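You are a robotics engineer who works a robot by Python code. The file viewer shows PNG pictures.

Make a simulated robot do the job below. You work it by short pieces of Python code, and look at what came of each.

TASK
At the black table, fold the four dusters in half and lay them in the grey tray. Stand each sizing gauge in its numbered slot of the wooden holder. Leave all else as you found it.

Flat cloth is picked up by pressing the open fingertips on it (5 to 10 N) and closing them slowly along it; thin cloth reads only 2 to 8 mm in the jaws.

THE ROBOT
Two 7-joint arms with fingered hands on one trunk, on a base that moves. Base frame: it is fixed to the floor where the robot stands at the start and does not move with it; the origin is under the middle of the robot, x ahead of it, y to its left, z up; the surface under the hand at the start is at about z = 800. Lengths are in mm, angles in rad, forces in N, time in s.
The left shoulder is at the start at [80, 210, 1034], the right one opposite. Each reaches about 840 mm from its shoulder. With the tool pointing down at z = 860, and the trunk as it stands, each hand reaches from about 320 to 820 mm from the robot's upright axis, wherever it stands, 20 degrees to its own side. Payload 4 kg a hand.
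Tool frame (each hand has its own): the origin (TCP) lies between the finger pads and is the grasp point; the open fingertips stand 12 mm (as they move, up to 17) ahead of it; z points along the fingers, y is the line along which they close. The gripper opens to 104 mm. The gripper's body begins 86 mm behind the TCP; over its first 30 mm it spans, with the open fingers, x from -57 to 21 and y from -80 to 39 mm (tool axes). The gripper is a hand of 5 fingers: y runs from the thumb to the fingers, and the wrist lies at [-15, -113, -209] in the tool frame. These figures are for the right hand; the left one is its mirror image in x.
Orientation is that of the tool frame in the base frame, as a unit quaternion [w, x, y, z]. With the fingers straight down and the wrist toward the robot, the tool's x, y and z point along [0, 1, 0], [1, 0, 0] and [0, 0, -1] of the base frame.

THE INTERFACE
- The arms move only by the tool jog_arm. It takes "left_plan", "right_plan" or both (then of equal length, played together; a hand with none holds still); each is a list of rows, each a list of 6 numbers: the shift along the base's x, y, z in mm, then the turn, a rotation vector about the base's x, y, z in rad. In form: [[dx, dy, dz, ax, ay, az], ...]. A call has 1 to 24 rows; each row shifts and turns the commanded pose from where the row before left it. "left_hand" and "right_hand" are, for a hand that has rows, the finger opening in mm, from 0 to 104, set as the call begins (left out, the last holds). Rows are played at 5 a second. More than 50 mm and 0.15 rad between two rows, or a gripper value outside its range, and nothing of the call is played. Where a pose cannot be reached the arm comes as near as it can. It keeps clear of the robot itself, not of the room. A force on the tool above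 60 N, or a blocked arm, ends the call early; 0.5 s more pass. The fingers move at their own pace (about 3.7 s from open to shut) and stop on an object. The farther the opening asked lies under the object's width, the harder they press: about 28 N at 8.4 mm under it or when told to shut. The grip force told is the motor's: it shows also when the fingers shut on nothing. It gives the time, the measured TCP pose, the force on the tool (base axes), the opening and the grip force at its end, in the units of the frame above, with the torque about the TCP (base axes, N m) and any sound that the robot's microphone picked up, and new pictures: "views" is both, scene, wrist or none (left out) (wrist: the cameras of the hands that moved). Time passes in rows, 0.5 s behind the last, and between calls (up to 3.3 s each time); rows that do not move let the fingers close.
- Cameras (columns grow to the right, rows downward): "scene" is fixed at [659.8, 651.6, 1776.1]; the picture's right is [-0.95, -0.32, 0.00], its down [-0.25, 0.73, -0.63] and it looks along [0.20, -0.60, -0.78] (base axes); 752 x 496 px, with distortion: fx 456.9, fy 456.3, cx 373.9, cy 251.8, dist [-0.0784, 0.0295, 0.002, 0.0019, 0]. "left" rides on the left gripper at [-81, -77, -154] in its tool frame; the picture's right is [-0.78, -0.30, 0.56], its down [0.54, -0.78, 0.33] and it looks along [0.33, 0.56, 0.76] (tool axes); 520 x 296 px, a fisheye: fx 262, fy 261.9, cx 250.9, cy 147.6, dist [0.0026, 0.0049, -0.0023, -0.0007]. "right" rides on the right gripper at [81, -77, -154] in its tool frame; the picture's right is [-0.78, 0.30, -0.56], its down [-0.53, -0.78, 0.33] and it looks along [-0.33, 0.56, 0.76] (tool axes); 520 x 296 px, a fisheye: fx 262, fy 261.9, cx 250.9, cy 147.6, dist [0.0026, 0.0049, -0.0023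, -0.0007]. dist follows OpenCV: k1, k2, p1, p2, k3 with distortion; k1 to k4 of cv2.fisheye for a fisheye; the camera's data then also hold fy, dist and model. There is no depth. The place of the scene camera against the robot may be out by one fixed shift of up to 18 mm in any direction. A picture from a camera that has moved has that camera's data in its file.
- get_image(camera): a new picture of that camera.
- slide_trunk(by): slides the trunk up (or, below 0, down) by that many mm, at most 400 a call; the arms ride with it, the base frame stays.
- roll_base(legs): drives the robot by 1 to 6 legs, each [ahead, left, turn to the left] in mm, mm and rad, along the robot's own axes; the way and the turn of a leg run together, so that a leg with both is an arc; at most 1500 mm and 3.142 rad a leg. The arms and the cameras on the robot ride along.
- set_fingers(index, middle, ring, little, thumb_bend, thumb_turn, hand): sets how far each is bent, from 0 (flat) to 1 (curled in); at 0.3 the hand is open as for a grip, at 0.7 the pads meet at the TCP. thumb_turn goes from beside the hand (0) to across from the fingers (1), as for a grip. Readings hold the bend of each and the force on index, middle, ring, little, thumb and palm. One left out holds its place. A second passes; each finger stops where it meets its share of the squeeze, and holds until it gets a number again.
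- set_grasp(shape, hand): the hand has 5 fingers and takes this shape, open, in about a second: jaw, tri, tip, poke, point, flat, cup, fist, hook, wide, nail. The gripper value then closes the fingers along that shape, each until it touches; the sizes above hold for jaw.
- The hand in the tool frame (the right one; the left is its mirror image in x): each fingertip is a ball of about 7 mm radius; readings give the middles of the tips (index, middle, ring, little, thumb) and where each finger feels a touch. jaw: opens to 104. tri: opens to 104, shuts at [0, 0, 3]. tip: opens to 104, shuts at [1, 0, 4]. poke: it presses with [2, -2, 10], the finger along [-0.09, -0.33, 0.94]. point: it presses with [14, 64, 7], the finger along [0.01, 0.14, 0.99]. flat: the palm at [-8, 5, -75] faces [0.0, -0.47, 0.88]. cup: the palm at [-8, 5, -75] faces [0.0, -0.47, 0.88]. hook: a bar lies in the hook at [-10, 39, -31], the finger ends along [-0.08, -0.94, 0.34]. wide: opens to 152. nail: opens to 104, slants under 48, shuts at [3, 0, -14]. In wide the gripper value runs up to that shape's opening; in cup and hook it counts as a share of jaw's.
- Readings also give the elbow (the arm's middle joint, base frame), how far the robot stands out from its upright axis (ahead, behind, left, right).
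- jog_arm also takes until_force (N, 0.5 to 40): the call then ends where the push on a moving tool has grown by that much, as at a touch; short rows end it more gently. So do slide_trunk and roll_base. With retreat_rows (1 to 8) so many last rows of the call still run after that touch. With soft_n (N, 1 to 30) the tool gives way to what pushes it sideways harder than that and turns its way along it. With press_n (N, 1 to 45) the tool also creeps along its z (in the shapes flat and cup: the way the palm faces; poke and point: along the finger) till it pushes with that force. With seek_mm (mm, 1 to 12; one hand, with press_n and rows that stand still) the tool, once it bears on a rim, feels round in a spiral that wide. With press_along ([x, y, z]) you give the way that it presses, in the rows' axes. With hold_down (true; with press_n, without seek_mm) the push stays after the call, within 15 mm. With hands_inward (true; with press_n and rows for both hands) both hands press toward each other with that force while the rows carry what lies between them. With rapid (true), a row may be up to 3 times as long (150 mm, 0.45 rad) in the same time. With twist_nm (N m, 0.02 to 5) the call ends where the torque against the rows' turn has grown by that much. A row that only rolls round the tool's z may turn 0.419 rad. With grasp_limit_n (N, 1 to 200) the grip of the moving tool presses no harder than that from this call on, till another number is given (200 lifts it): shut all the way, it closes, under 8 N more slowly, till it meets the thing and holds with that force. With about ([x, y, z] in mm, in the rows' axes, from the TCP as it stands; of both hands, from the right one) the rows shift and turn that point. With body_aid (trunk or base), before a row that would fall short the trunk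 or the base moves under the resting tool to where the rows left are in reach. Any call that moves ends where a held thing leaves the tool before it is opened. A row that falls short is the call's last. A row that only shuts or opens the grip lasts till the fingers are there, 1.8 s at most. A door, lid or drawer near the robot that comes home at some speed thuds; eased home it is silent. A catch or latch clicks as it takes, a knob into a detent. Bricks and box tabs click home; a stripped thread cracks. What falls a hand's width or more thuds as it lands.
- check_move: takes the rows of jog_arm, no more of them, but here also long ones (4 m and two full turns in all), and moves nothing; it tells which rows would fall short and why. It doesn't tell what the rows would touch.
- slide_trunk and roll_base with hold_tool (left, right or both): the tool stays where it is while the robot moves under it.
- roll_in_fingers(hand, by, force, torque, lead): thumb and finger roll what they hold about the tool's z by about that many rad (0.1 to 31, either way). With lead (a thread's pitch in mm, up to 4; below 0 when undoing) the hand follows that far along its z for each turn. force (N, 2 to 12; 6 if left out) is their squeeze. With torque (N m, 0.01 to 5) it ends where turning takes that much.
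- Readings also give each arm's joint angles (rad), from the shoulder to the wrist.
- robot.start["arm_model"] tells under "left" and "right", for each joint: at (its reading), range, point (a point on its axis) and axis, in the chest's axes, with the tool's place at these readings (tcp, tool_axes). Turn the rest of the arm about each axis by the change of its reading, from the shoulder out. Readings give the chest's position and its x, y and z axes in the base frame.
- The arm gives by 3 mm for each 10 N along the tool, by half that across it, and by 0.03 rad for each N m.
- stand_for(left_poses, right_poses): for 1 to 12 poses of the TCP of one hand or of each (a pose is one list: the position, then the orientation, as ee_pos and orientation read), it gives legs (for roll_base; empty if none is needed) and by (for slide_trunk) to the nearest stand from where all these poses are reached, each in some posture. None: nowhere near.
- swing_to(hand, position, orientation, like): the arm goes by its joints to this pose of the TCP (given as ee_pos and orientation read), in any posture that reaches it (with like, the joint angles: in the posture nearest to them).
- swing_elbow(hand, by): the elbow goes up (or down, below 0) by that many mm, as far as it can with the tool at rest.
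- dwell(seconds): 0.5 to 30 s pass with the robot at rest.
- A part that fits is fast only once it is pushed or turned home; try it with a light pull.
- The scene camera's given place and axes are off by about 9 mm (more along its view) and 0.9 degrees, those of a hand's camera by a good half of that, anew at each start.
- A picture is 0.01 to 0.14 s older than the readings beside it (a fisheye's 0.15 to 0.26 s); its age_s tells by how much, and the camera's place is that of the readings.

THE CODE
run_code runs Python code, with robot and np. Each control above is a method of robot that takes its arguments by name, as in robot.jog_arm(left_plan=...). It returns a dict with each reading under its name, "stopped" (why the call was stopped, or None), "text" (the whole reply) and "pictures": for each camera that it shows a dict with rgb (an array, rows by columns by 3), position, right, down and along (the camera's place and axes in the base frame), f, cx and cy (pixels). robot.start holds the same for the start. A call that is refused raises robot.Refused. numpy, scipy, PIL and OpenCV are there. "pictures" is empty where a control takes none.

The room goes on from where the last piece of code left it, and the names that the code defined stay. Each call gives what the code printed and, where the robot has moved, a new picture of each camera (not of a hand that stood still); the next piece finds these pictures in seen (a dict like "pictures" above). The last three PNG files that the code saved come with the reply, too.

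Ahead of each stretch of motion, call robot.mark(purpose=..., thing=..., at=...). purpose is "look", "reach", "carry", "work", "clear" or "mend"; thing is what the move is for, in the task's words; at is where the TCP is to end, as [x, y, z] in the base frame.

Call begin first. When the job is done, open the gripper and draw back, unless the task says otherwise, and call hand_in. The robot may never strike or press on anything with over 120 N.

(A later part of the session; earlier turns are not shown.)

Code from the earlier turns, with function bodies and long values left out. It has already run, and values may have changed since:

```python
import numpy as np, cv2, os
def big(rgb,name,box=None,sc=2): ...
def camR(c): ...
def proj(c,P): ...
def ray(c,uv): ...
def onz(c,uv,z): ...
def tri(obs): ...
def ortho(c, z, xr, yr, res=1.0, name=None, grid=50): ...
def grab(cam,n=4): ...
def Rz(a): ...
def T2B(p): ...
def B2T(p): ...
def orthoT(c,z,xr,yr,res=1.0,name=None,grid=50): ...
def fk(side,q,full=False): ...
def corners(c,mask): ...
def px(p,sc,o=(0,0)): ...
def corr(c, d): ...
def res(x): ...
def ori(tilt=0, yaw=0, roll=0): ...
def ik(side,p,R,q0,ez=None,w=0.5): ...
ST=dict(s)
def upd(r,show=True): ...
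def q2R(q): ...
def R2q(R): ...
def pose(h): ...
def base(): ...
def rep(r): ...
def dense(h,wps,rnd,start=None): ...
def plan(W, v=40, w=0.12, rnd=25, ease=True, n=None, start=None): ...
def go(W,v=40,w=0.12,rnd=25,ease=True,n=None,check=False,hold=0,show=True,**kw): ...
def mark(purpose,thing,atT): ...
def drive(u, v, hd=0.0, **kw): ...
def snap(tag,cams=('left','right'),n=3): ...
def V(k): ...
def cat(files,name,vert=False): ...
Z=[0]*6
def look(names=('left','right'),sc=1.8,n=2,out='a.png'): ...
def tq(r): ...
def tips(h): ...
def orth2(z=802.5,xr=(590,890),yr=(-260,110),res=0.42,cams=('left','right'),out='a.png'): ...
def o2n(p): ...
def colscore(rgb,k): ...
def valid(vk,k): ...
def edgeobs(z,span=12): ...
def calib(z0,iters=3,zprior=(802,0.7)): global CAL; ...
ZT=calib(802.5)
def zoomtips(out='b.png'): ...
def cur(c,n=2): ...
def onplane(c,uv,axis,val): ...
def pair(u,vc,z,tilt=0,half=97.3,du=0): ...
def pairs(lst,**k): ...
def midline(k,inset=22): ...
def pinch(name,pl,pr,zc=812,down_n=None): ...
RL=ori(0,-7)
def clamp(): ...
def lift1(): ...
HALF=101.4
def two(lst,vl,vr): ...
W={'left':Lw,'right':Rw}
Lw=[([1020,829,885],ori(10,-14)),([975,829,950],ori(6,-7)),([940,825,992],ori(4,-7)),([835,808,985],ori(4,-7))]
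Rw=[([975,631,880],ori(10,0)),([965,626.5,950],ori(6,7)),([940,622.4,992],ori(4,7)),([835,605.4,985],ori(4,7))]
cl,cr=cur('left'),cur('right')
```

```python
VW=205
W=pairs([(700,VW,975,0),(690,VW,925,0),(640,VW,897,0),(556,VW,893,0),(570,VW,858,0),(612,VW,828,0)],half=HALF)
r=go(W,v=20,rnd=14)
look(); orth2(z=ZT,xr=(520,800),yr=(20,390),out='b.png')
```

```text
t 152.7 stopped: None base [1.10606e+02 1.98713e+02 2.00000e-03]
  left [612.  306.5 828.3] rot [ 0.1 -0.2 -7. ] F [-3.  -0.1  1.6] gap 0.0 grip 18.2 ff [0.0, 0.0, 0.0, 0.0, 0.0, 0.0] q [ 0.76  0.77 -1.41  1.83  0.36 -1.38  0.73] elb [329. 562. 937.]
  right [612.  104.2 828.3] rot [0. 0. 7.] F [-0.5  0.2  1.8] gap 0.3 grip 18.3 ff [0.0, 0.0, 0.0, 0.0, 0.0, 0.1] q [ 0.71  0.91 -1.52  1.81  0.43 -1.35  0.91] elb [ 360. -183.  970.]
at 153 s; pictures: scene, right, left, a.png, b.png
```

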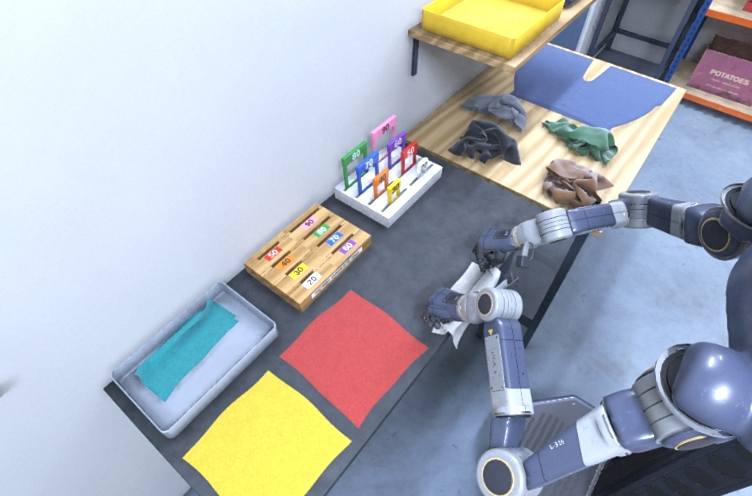

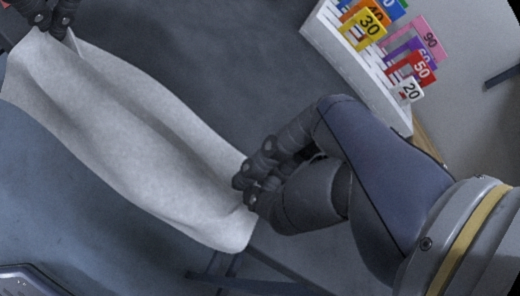

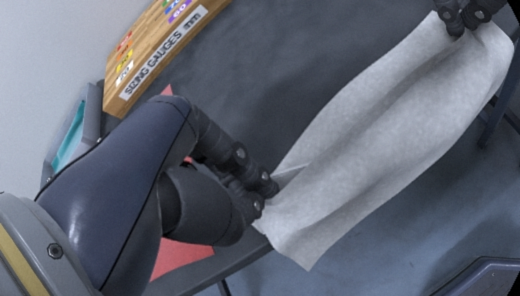

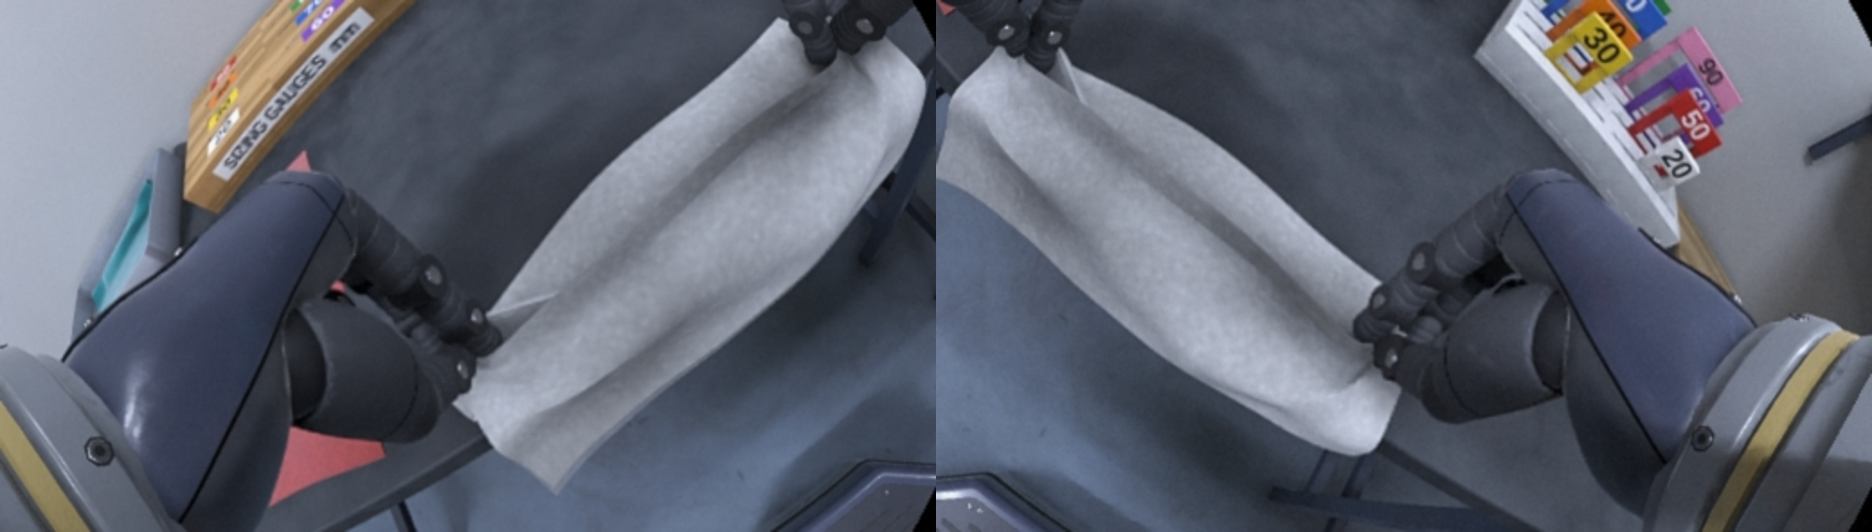

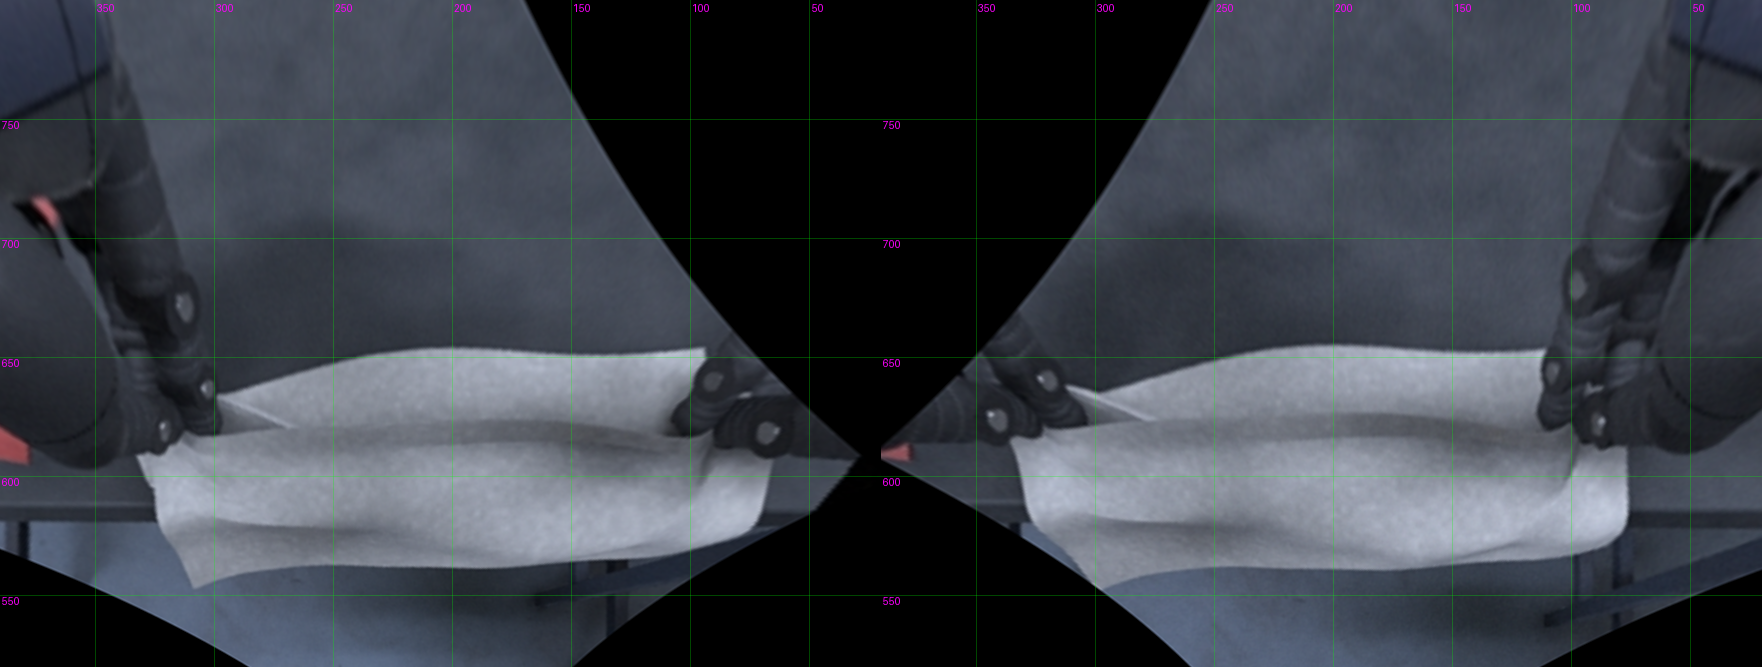

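```python
mark('mend','white duster',[612,122,824])
r=go({'right':[([610,106,832],ori(-8,7)),([612,120,832],ori(-22,7))]},n=6,hold=3,right_hand=50,grasp_limit_n=7.5)
print(np.round(tips('right'),1))
r=go({'right':[([612,120,824.5],ori(-22,7))]},n=2,hold=2)
print(np.round(tips('right'),1))
look()
```

```text
t 155.2 stopped: None base [1.10606e+02 1.98713e+02 2.00000e-03]
  left [611.7 306.7 828.3] rot [-0.  -0.3 -7. ] F [-2.6  0.8  0.1] gap 0.0 grip 18.2 ff [0.0, 0.0, 0.0, 0.0, 0.1, 0.0] q [ 0.76  0.76 -1.41  1.83  0.36 -1.38  0.73] elb [328. 562. 936.]
  right [612.1 119.8 832.6] rot [-1.4 21.8  6.8] F [ 0.5 -2.7  3.3] gap 48.6 grip 0.0 ff [0.0, 0.1, 0.0, 0.0, 0.0, 0.0] q [ 0.44  1.07 -1.31  1.48  0.84 -1.57  0.79] elb [ 420. -143. 1006.]
[[640.2 129.2 817.2]
 [641.6 112.4 816.4]
 [644.7  96.2 819.6]
 [653.2  82.4 831. ]
 [581.  116.  841.8]]
t 156.1 stopped: None base [1.10606e+02 1.98713e+02 2.00000e-03]
  left [611.8 306.7 828.3] rot [-0.  -0.3 -7. ] F [-2.6  0.8  0.3] gap 0.0 grip 18.1 ff [0.0, 0.0, 0.0, 0.0, 0.0, 0.0] q [ 0.76  0.76 -1.41  1.83  0.36 -1.38  0.73] elb [328. 562. 936.]
  right [611.4 119.7 824.5] rot [-1.  22.1  6.9] F [-1.1 -2.6  1.1] gap 48.3 grip 0.1 ff [0.0, 0.0, 0.0, 0.0, 0.1, 0.0] q [ 0.45  1.05 -1.32  1.48  0.84 -1.55  0.78] elb [ 418. -142. 1001.]
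[[639.4 129.3 809. ]
 [640.8 112.5 808.1]
 [643.9  96.3 811.2]
 [652.5  82.4 822.5]
 [580.3 115.9 833.9]]
at 157 s; pictures: scene, right, a.png
```

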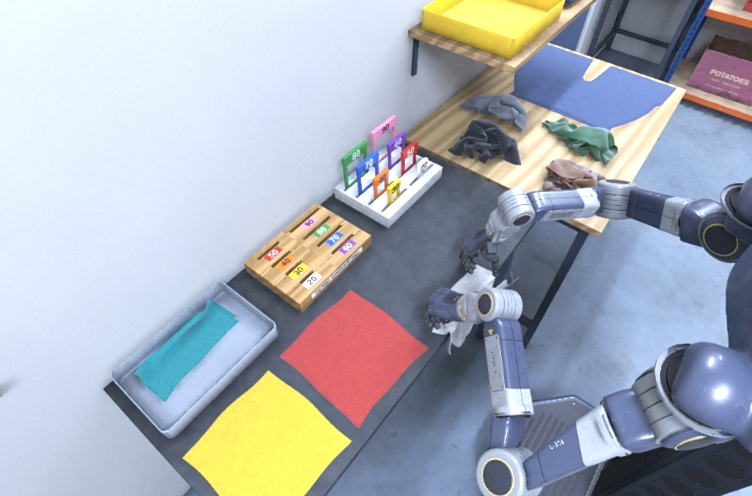

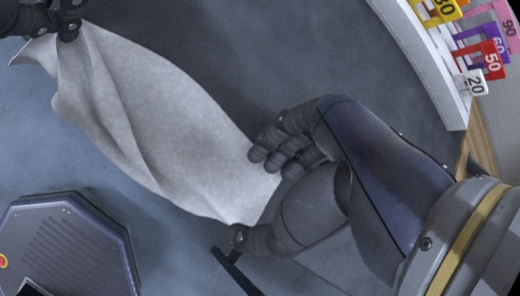

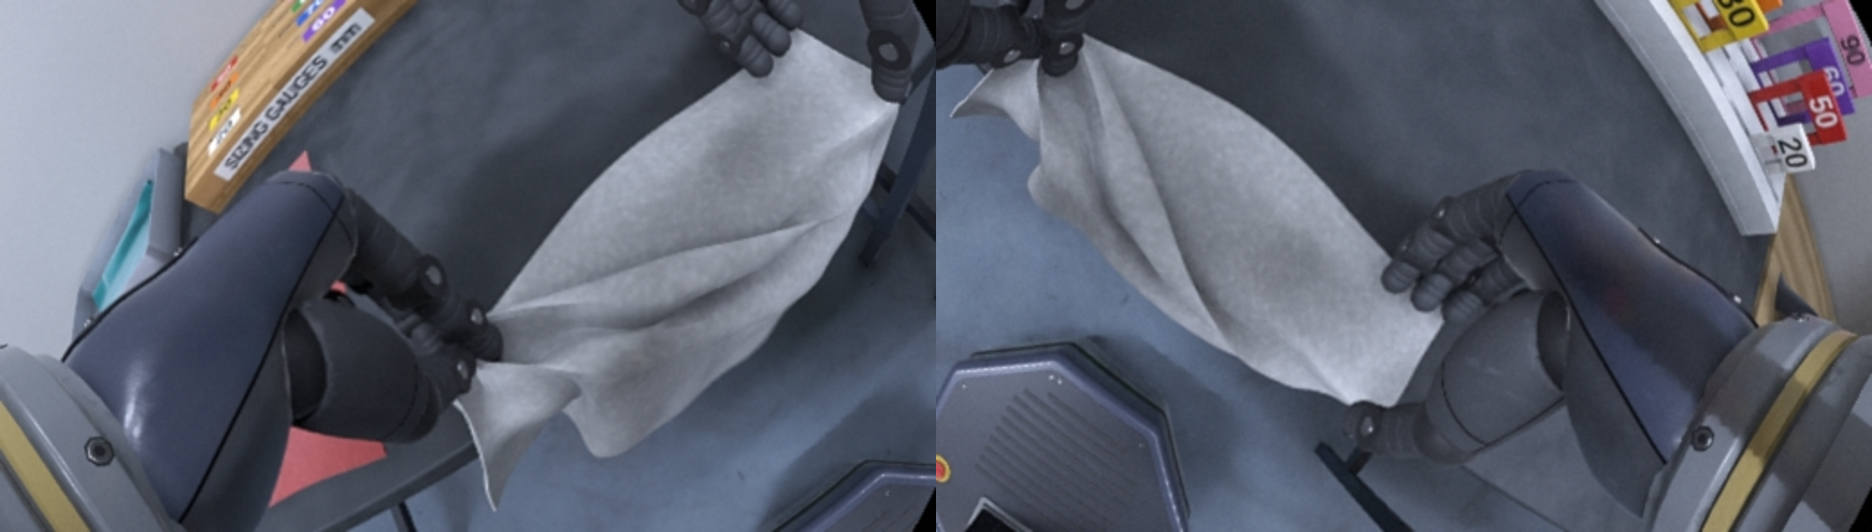

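```python
r=upd(robot.jog_arm(right_plan=[[0,0,-1.5,0,0,0]]+[Z]*4,press_n=7,press_along=[0,0,-1]))
z=pose('right')[0][2]
r=go({'right':[([695,121,z],ori(-22,7))]},n=9,press_n=7,press_along=[0,0,-1])
orth2(z=ZT,xr=(520,800),yr=(20,390),out='b.png')
```

```text
t 158.2 stopped: None base [1.10606e+02 1.98713e+02 2.00000e-03]
  left [611.5 306.7 828.4] rot [-0.  -0.3 -7. ] F [-2.6  1.  -0.1] gap 0.0 grip 18.5 ff [0.0, 0.0, 0.0, 0.0, 0.1, 0.1] q [ 0.76  0.76 -1.41  1.83  0.36 -1.38  0.73] elb [329. 562. 937.]
  right [613.  120.4 823.5] rot [-1.  21.7  6.9] F [-1.2 -3.6  8.3] gap 48.6 grip 0.2 ff [0.0, 0.0, 0.0, 0.0, 0.0, 0.0] q [ 0.45  1.04 -1.32  1.47  0.83 -1.54  0.78] elb [ 418. -142. 1001.]
t 160.4 stopped: None base [1.10606e+02 1.98713e+02 2.00000e-03]
  left [611.4 307.  828.5] rot [-0.  -0.3 -7. ] F [-2.2  0.8 -0.3] gap 0.0 grip 18.4 ff [0.0, 0.0, 0.1, 0.0, 0.1, 0.0] q [ 0.76  0.76 -1.41  1.83  0.36 -1.38  0.73] elb [329. 562. 937.]
  right [692.1 121.7 823.6] rot [-1.6 22.4  7.2] F [-6.3 -4.1  8.7] gap 50.1 grip 0.0 ff [0.0, 0.0, 0.0, 0.1, 0.0, 0.0] q [ 0.26  1.15 -1.22  1.06  0.89 -1.44  0.58] elb [ 451. -102. 1027.]
at 161 s; pictures: scene, right, b.png
```

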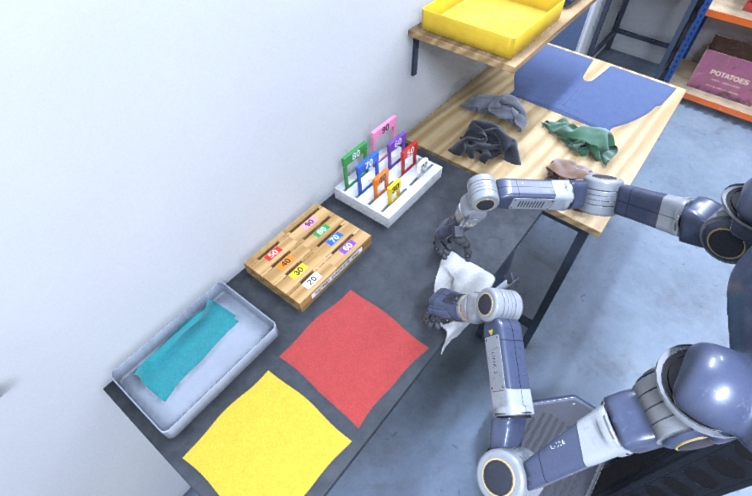

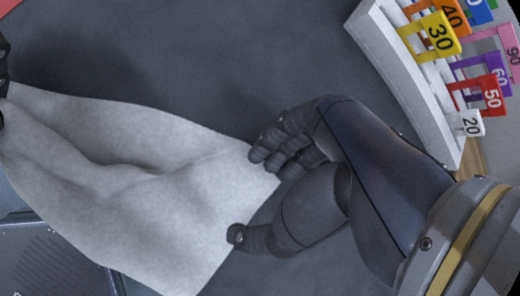

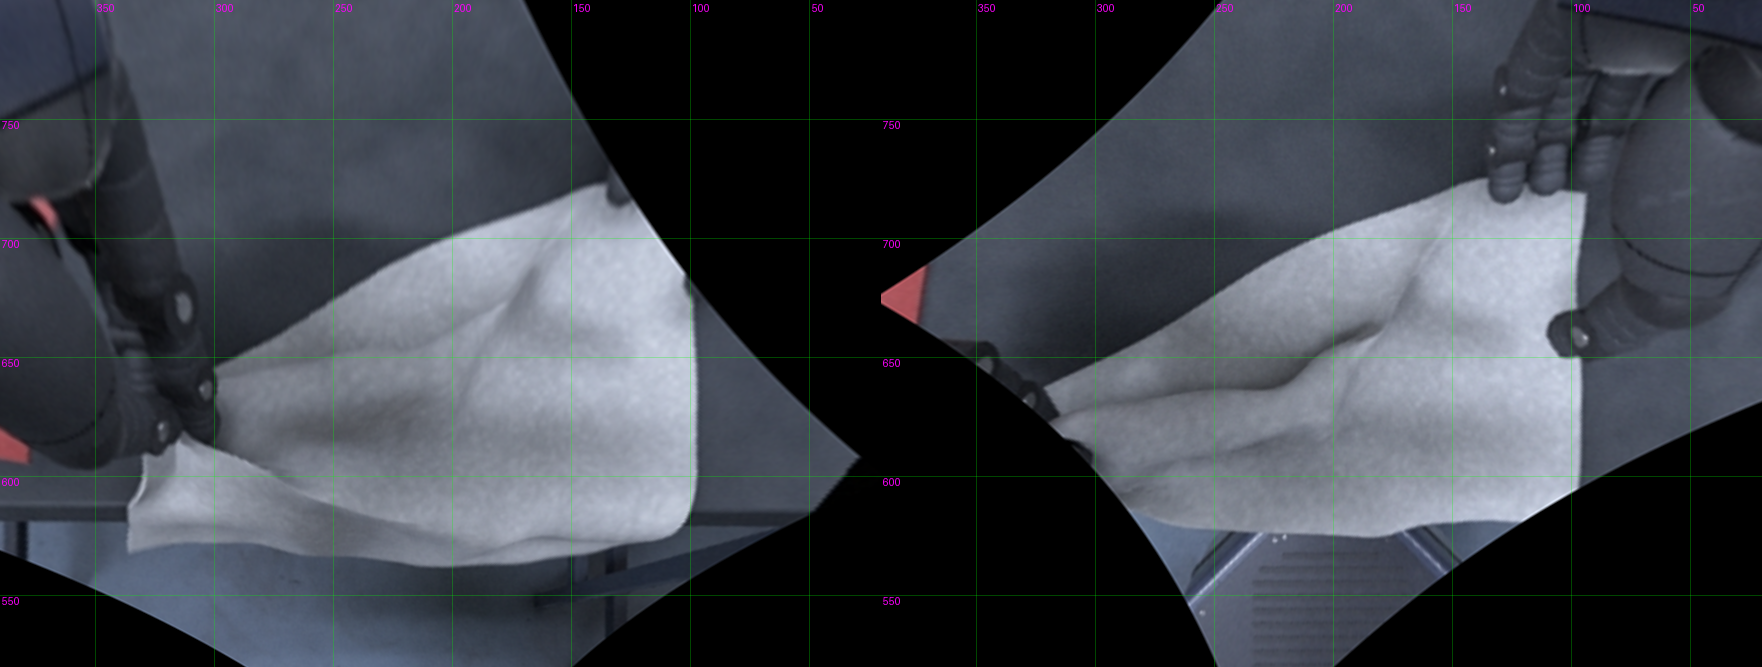

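```python
mark('mend','white duster',[680,306,850])
r=go({'left':[([614,306.5,817],RL)]},n=3)
z=pose('right')[0][2]
r=go({'left':[([665,306.5,817],RL)],'right':[([748,121,z-1.5],ori(-22,7))]},n=7)
r=go({'left':[([664,306,832],ori(-6,-7)),([672,302,856],ori(-18,-7))]},n=6,hold=2,left_hand=50,grasp_limit_n=7.5)
orth2(z=ZT,xr=(520,820),yr=(20,390),out='b.png')
```

```text
t 162.0 stopped: None base [1.10606e+02 1.98713e+02 2.00000e-03]
  left [614.  307.  818.2] rot [ 0.2 -0.3 -7. ] F [-1.3  0.9  5.5] gap 0.0 grip 17.9 ff [0.1, 0.1, 0.0, 0.1, 0.1, 0.0] q [ 0.76  0.76 -1.43  1.8   0.35 -1.35  0.74] elb [328. 563. 936.]
  right [692.9 121.4 823.9] rot [-1.7 22.3  7.2] F [-6.7 -4.3  8.8] gap 50.4 grip 0.0 ff [0.0, 0.1, 0.0, 0.0, 0.0, 0.0] q [ 0.26  1.15 -1.22  1.06  0.89 -1.44  0.58] elb [ 451. -102. 1027.]
t 163.9 stopped: None base [1.10606e+02 1.98713e+02 2.00000e-03]
  left [665.1 305.7 816.9] rot [-0.3  0.2 -7.1] F [-2.7 -0.2  2.6] gap 0.0 grip 18.0 ff [0.0, 0.1, 0.0, 0.0, 0.0, 0.0] q [ 0.63  0.85 -1.32  1.6   0.44 -1.27  0.69] elb [361. 553. 952.]
  right [746.9 121.7 823.1] rot [-1.  21.8  7. ] F [-6.1 -0.5 10.2] gap 49.5 grip 0.0 ff [0.1, 0.1, 0.1, 0.0, 0.0, 0.0] q [ 0.12  1.23 -1.14  0.72  0.93 -1.34  0.42] elb [ 470.  -64. 1047.]
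t 166.6 stopped: None base [1.10606e+02 1.98713e+02 2.00000e-03]
  left [673.3 302.7 853.9] rot [ 1.  18.3 -7. ] F [-1.1  0.   0.9] gap 49.5 grip 0.0 ff [0.0, 0.0, 0.1, 0.1, 0.0, 0.0] q [ 0.41  1.09 -1.15  1.31  0.8  -1.53  0.58] elb [ 426.  528. 1008.]
  right [747.7 121.8 823.3] rot [-1.1 21.8  7. ] F [-5.5 -0.9 10. ] gap 50.4 grip 0.1 ff [0.0, 0.1, 0.0, 0.0, 0.0, 0.1] q [ 0.12  1.23 -1.14  0.72  0.93 -1.33  0.42] elb [ 470.  -64. 1048.]
at 167 s; pictures: scene, right, left, b.png
```

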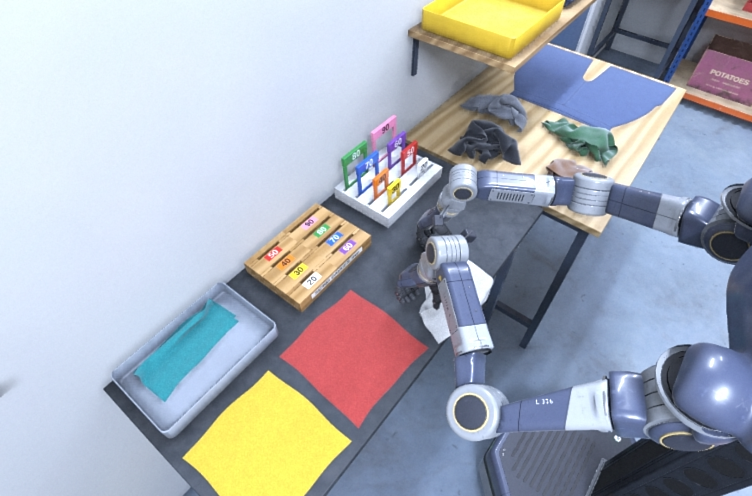

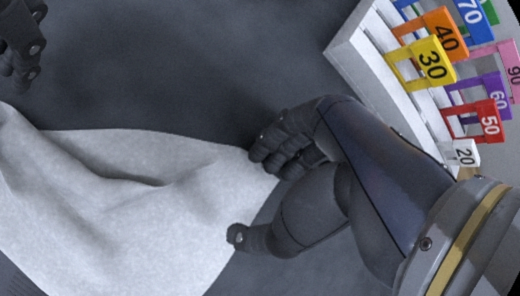

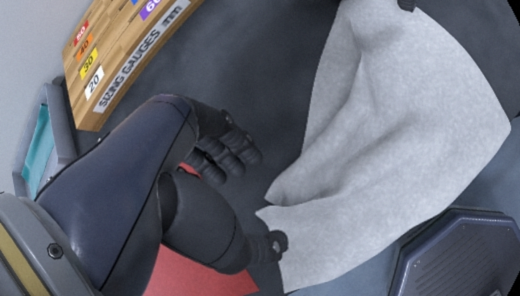

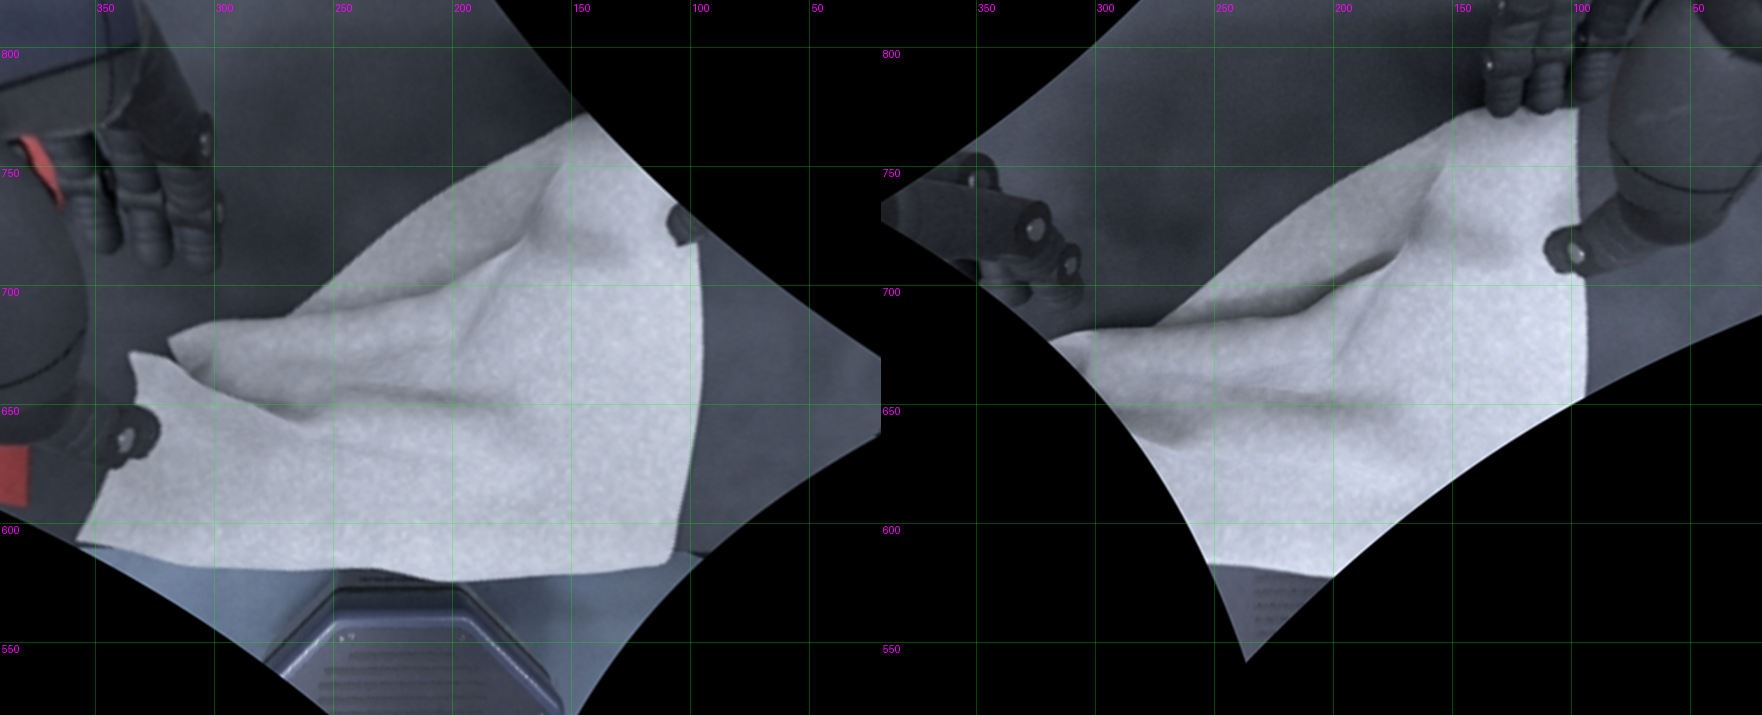

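```python
cl,cs=cur('left',4),cur('scene',4)
big(cl['rgb'],'_1.png',(240,60,520,296),3.6); big(cs['rgb'],'_2.png',(400,240,520,360),7); cat(['_1.png','_2.png'],'a.png')
print(np.round(B2T(cl['position'])),np.round(B2T(cs['position'])))
```

```text
[ 643.  231. 1019.] [ 401.  848. 1778.]
at 167 s; pictures: a.png
```

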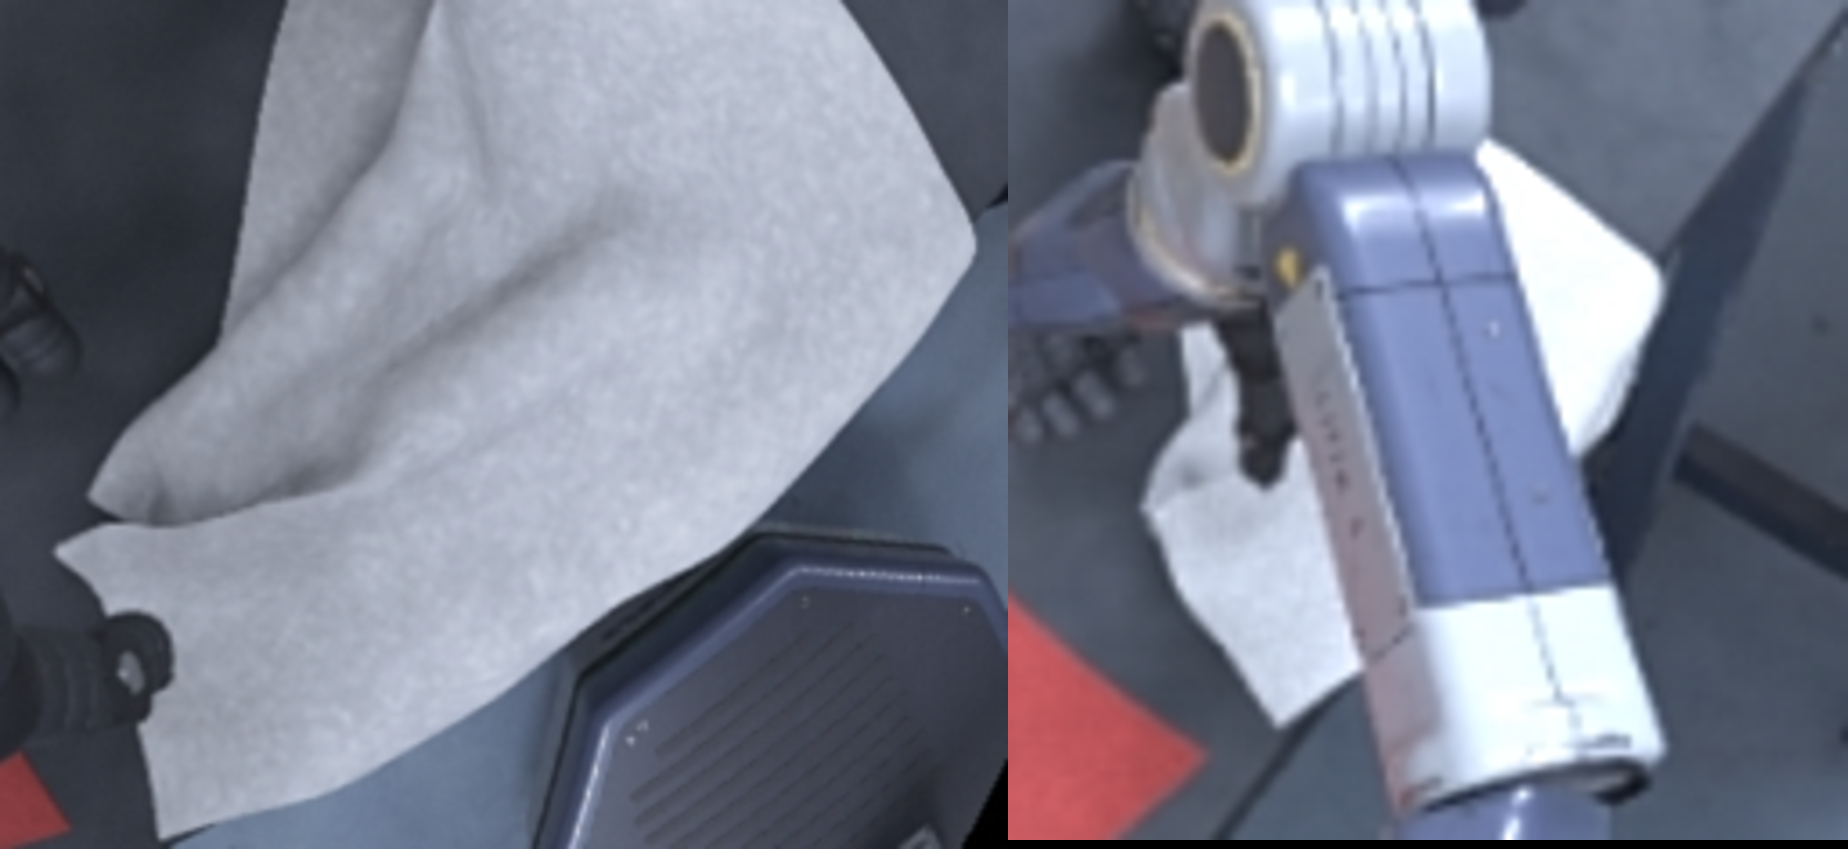

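```python
z=pose('right')[0][2]
r=go({'right':[([778,119,z-1.5],ori(-22,7))]},n=4)
r=go({'right':[([776,119,850],ori(-15,7)),([640,128,850],ori(10,5))]},v=30,rnd=15)
def fpose(uf,v,zf,tilt,yaw,yf=8.):
    R=ori(tilt,yaw); return (np.array([uf,v,zf])-R@np.array([0,yf,4.]),R)
for th in(55,68):
    W={'left':[fpose(612,332,830,20,-4),fpose(586,332,809.5,th,-4)],'right':[fpose(600,130,830,20,4),fpose(586,130,809.5,th,4)]}
    go(W,check=True)
    ch=B2T(ST['chest position'])
    for h in W:
        p,R=W[h][-1]
        for ez in(-260,-200,-140):
            q,e,el=ik(h,p-ch,R,np.array([0.9,0.8,-1.5,1.8,0,0.3,0.8]),ez,w=0.2); print(th,h,np.round(q,2),round(e,1),np.round(el))
orth2(z=ZT,xr=(520,820),yr=(20,390),out='b.png')
```

```text
t 168.1 stopped: None base [1.10606e+02 1.98713e+02 2.00000e-03]
  left [672.9 302.8 854. ] rot [ 1.  18.3 -7. ] F [-1.2 -0.   0.8] gap 49.5 grip 0.0 ff [0.1, 0.0, 0.0, 0.0, 0.0, 0.0] q [ 0.4   1.09 -1.15  1.31  0.8  -1.53  0.58] elb [ 426.  528. 1008.]
  right [778.  119.4 822.3] rot [-1.  21.9  7.2] F [-6.8 -2.5 12. ] gap 49.2 grip 0.1 ff [0.1, 0.0, 0.1, 0.0, 0.0, 0.0] q [ 0.    1.3  -1.1   0.44  0.97 -1.26  0.28] elb [ 481.  -31. 1066.]
t 170.2 stopped: None base [1.10606e+02 1.98713e+02 2.00000e-03]
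  left [673.7 302.4 853.4] rot [ 1.  18.3 -7. ] F [-0.3  0.1  0.4] gap 49.5 grip 0.0 ff [0.1, 0.0, 0.1, 0.0, 0.0, 0.0] q [ 0.41  1.09 -1.15  1.31  0.8  -1.53  0.58] elb [ 426.  528. 1008.]
  right [641.  125.4 846. ] rot [-0.  -9.6  4.6] F [ 0.3 -1.2  1.2] gap 51.0 grip 0.0 ff [0.0, 0.0, 0.1, 0.0, 0.1, 0.1] q [ 0.63  0.9  -1.52  1.8   0.22 -1.32  1.03] elb [ 372. -167.  967.]
13 rows: every row is in reach
55 left [ 0.33 -0.47 -0.33  1.73 -0.34  0.32  0.18] 0.0 [ -67.  168. -260.]
55 left [ 1.32 -0.79 -0.6   1.73 -1.51  0.85  0.87] 0.0 [  12.   -3. -200.]
55 left [ 1.8  -1.03 -0.52  1.73 -1.87  1.29  0.81] 0.0 [ 127.  -50. -140.]
55 right [ 0.46 -0.47 -0.64  1.67  0.14  0.34 -0.41] 0.0 [ -62. -153. -260.]
55 right [ 1.1  -0.79 -0.72  1.67 -1.18  0.61  0.55] 0.0 [ -35.  -14. -200.]
55 right [ 1.49 -1.03 -0.61  1.67 -1.6   0.99  0.64] 0.0 [  44.   55. -140.]
15 rows: every row is in reach
68 left [ 0.68 -0.47 -0.47  1.51 -0.54  0.76  0.28] 0.0 [ -45.  123. -260.]
68 left [ 1.57 -0.78 -0.56  1.51 -1.4   1.25  0.67] 0.0 [  66.  -13. -200.]
68 left [ 1.85 -0.92 -0.48  1.52 -1.67  1.49  0.67] 2.3 [ 137.  -31. -167.]
68 right [ 0.67 -0.47 -0.7   1.45 -0.26  0.73 -0.07] 0.0 [ -47. -125. -260.]
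68 right [ 1.31 -0.79 -0.66  1.45 -1.13  1.04  0.41] 0.0 [   9.    5. -200.]
68 right [ 1.78 -1.03 -0.46  1.45 -1.65  1.47  0.49] 0.0 [ 124.   53. -140.]
at 170 s; pictures: scene, right, b.png
```

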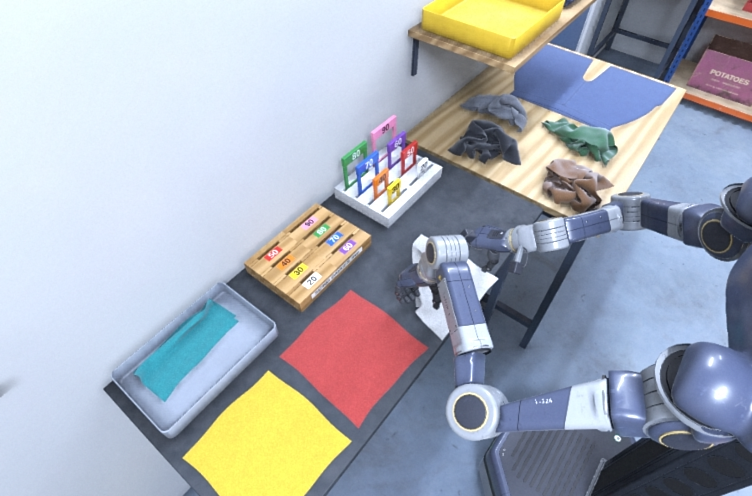

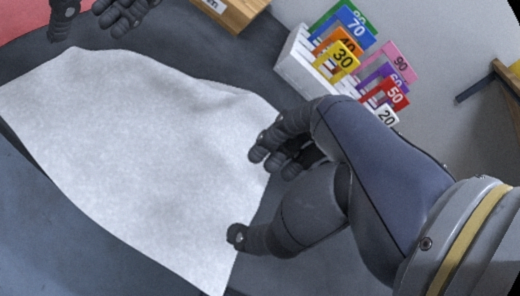

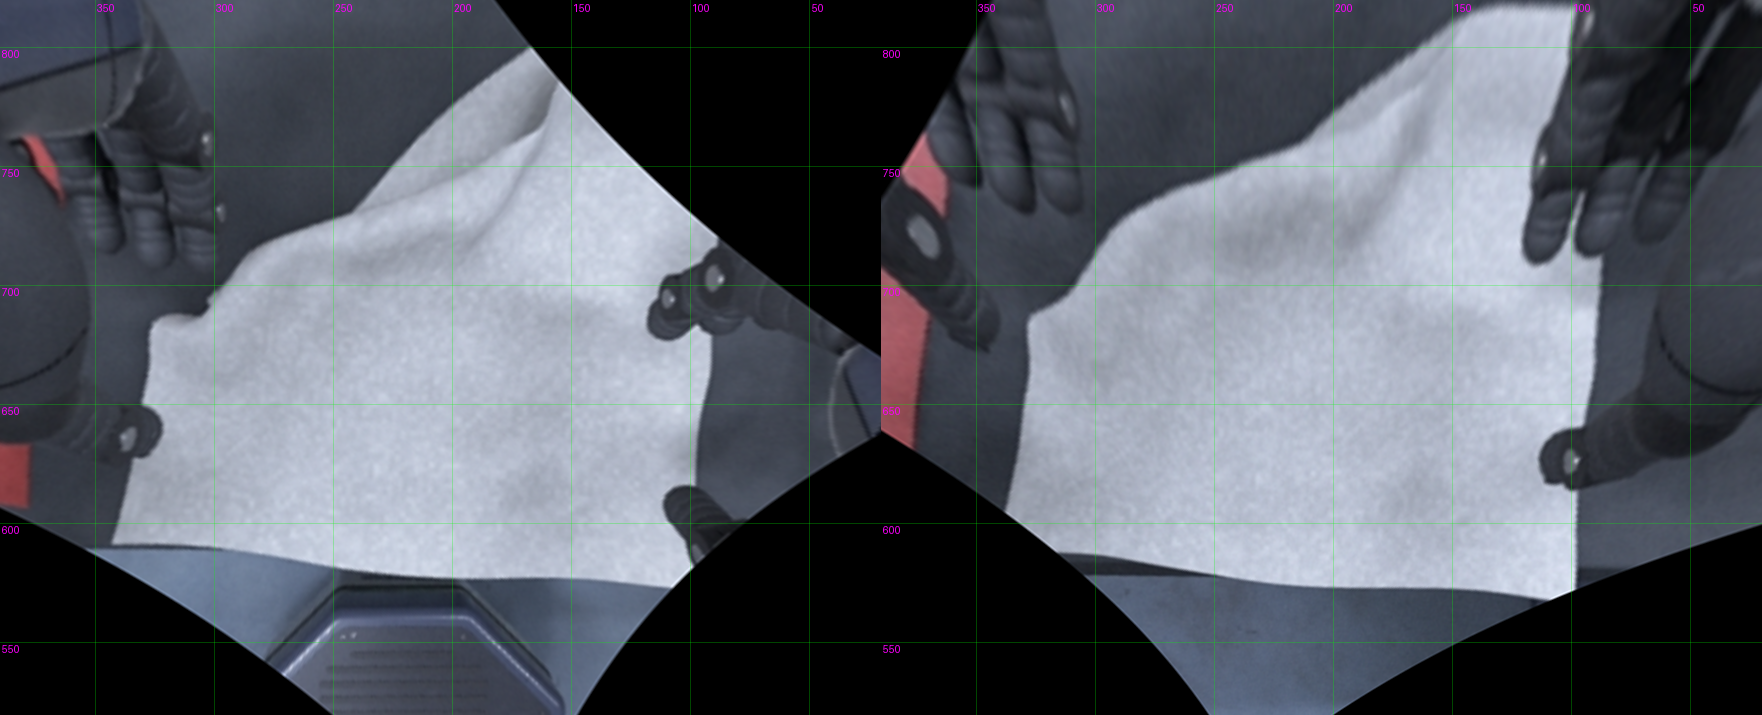

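```python
mark('reach','white duster',[587,321,808])
for h in('left','right'):
    r=upd(robot.set_fingers(index=.67,middle=.67,ring=.67,little=.67,thumb_bend=.38,hand=h),False)
print(r['left_fingertips'],r['right_fingertips'])
YF=11.
W={'left':[fpose(622,321,835,10,-4,YF),fpose(615,321,812,12,-4,YF)],'right':[fpose(598,120,835,25,4,YF),fpose(594,120,812,30,4,YF)]}
r=go(W,v=20,rnd=10,hold=1)
print(np.round(tips('left'),1),np.round(tips('right'),1),sep='\n')
look()
```

```text
[[-5.3, 10.8, 3.7], [10.7, 11.5, 3.9], [27.0, 12.7, 0.0], [42.5, 14.5, -11.5], [1.4, -49.9, 3.2]] [[6.6, 22.9, 5.5], [-12.4, 24.7, 5.5], [-29.1, 23.0, 1.4], [-43.3, 16.2, -10.6], [-3.4, -48.4, 3.7]]
t 175.5 stopped: None base [1.10606e+02 1.98713e+02 2.00000e-03]
  left [603.4 321.3 814.4] rot [ -0.5 -12.   -3.7] F [1.4 1.5 3. ] gap 46.2 grip 0.2 ff [0.0, 0.0, 0.1, 0.0, 0.1, 0.1] q [ 1.04  0.62 -1.69  1.94  0.03 -1.18  0.82] elb [263. 568. 911.]
  right [582.3 120.5 809.9] rot [  1.1 -29.8   3.7] F [ 0.  -1.5  1.5] gap 47.1 grip 0.0 ff [0.0, 0.0, 0.2, 0.1, 0.0, 0.0] q [ 1.04  0.68 -2.13  1.94 -0.58 -1.15  1.42] elb [ 280. -192.  928.]
[[614.3 315.3 813. ]
 [616.1 331.2 812.9]
 [616.1 348.6 816.5]
 [617.9 363.  828.6]
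 [555.4 325.8 800.9]]
[[593.7 127.5 811.8]
 [594.7 110.6 811.7]
 [593.8  93.6 815.3]
 [591.8  77.8 827.9]
 [541.3 115.2 781.8]]
at 176 s; pictures: scene, right, left, a.png
```

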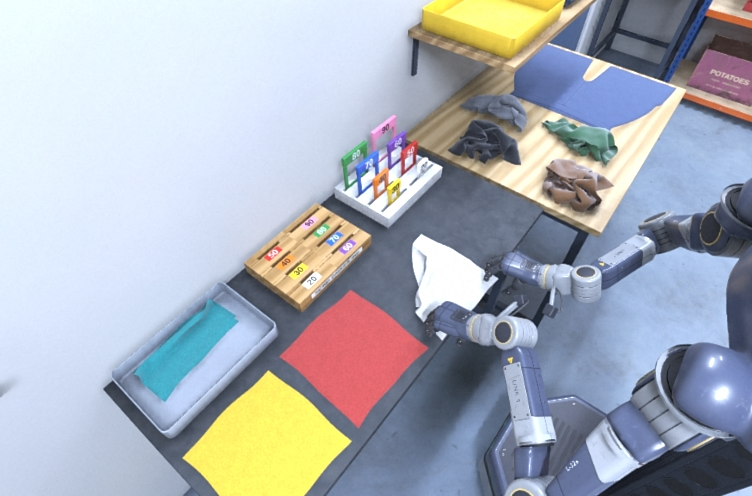

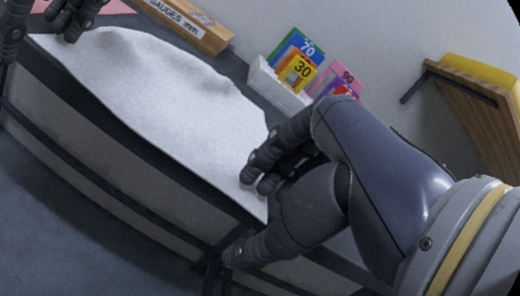

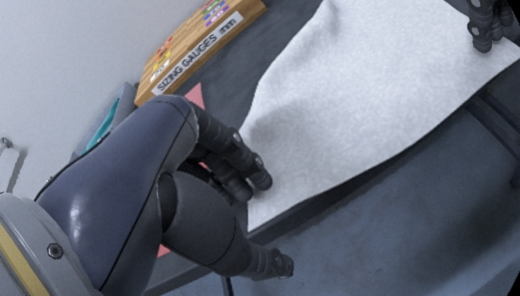

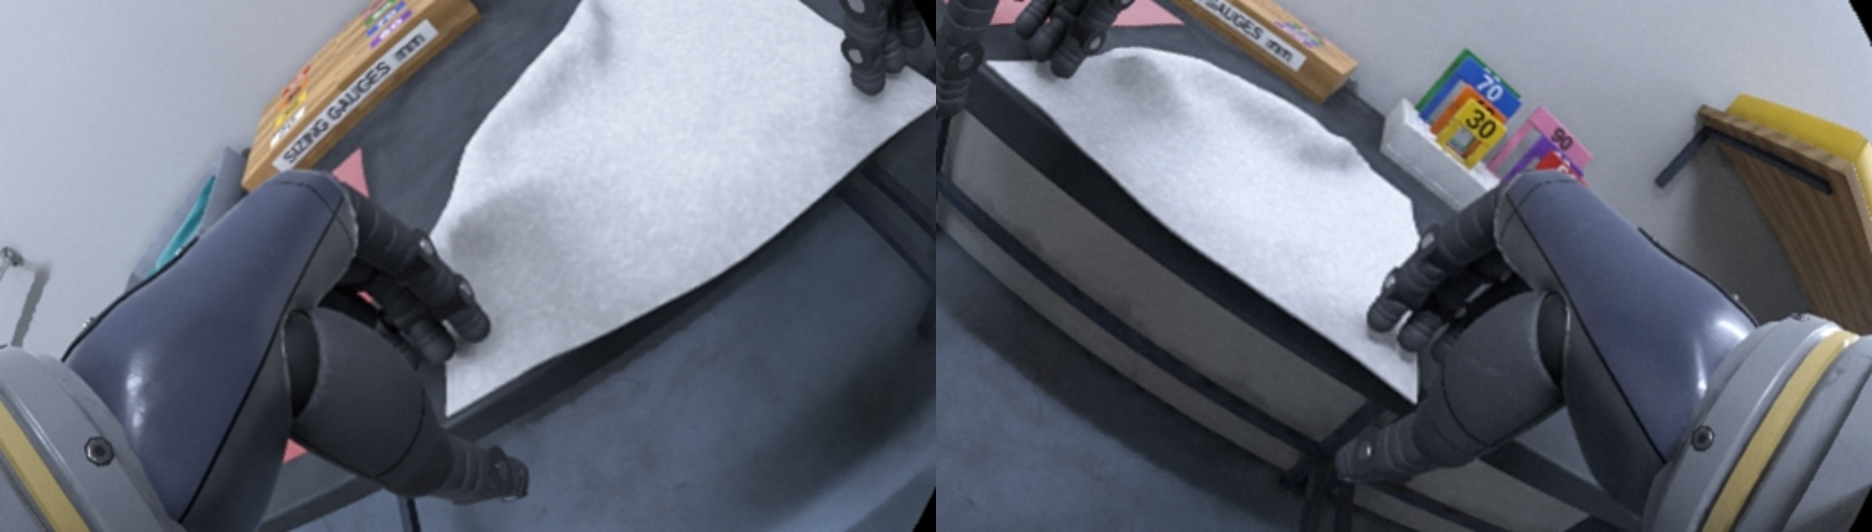

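```python
cl,cr=cur('left'),cur('right')
print(np.round(B2T(onz(cl,[px((447,417),1.8),px((300,484),1.8)],800.5)),1))
ZF=807.0
W={'left':[fpose(615,321,ZF,12,-4,YF)],'right':[fpose(594,120,ZF,30,4,YF)]}
r=go(W,n=3,hold=1); print(np.round(tips('left')[:2],1),np.round(tips('right')[:2],1))
mark('work','white duster',[580,321,800])
W={'left':[fpose(615-26*f,321+1*f,ZF,12+18*f,-4,YF) for f in np.linspace(.2,1,5)],'right':[fpose(594-6*f,120,ZF,30+4*f,4,YF) for f in np.linspace(.2,1,5)]}
r=go(W,n=7,rnd=0); print(np.round(tips('left')[:2],1),np.round(tips('right')[:2],1))
look()
```

```text
[[591.  343.4 800.5]
 [598.7 442.2 800.5]]
t 176.4 stopped: None base [1.10606e+02 1.98713e+02 2.00000e-03]
  left [603.3 322.3 810.1] rot [ -0.2 -12.5  -4.3] F [1.  2.2 6.6] gap 46.2 grip 0.3 ff [0.0, 0.1, 0.0, 0.1, 0.1, 0.0] q [ 1.06  0.61 -1.71  1.93  0.01 -1.16  0.82] elb [260. 569. 911.]
  right [582.1 118.3 806.2] rot [  1.  -29.9   3.8] F [-0.8 -1.8  3. ] gap 47.1 grip 0.1 ff [0.0, 0.0, 0.0, 0.0, 0.1, 0.0] q [ 1.05  0.68 -2.15  1.93 -0.59 -1.14  1.44] elb [ 279. -193.  929.]
[[614.2 316.1 808.8]
 [616.1 332.  808.8]] [[593.5 125.3 808.1]
 [594.6 108.5 808.1]]
t 178.3 stopped: None base [1.10606e+02 1.98713e+02 2.00000e-03]
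  left [578.2 322.5 805.1] rot [ -1.  -29.9  -3.7] F [3.3 2.5 3.7] gap 47.7 grip 0.1 ff [0.0, 0.0, 0.1, 0.0, 0.0, 0.1] q [ 1.53  0.58 -2.3   1.98 -0.61 -0.87  1.2 ] elb [184. 582. 911.]
  right [577.3 118.7 804.3] rot [  1.2 -34.4   3.8] F [ 3.  -1.9  3.9] gap 48.0 grip 0.1 ff [0.0, 0.1, 0.0, 0.0, 0.0, 0.1] q [ 1.09  0.68 -2.25  1.91 -0.75 -1.14  1.54] elb [ 271. -196.  929.]
[[590.2 315.5 807.7]
 [596.4 332.4 808.1]] [[588.9 125.3 807.2]
 [591.9 108.2 807.3]]
at 178 s; pictures: scene, right, left, a.png
```

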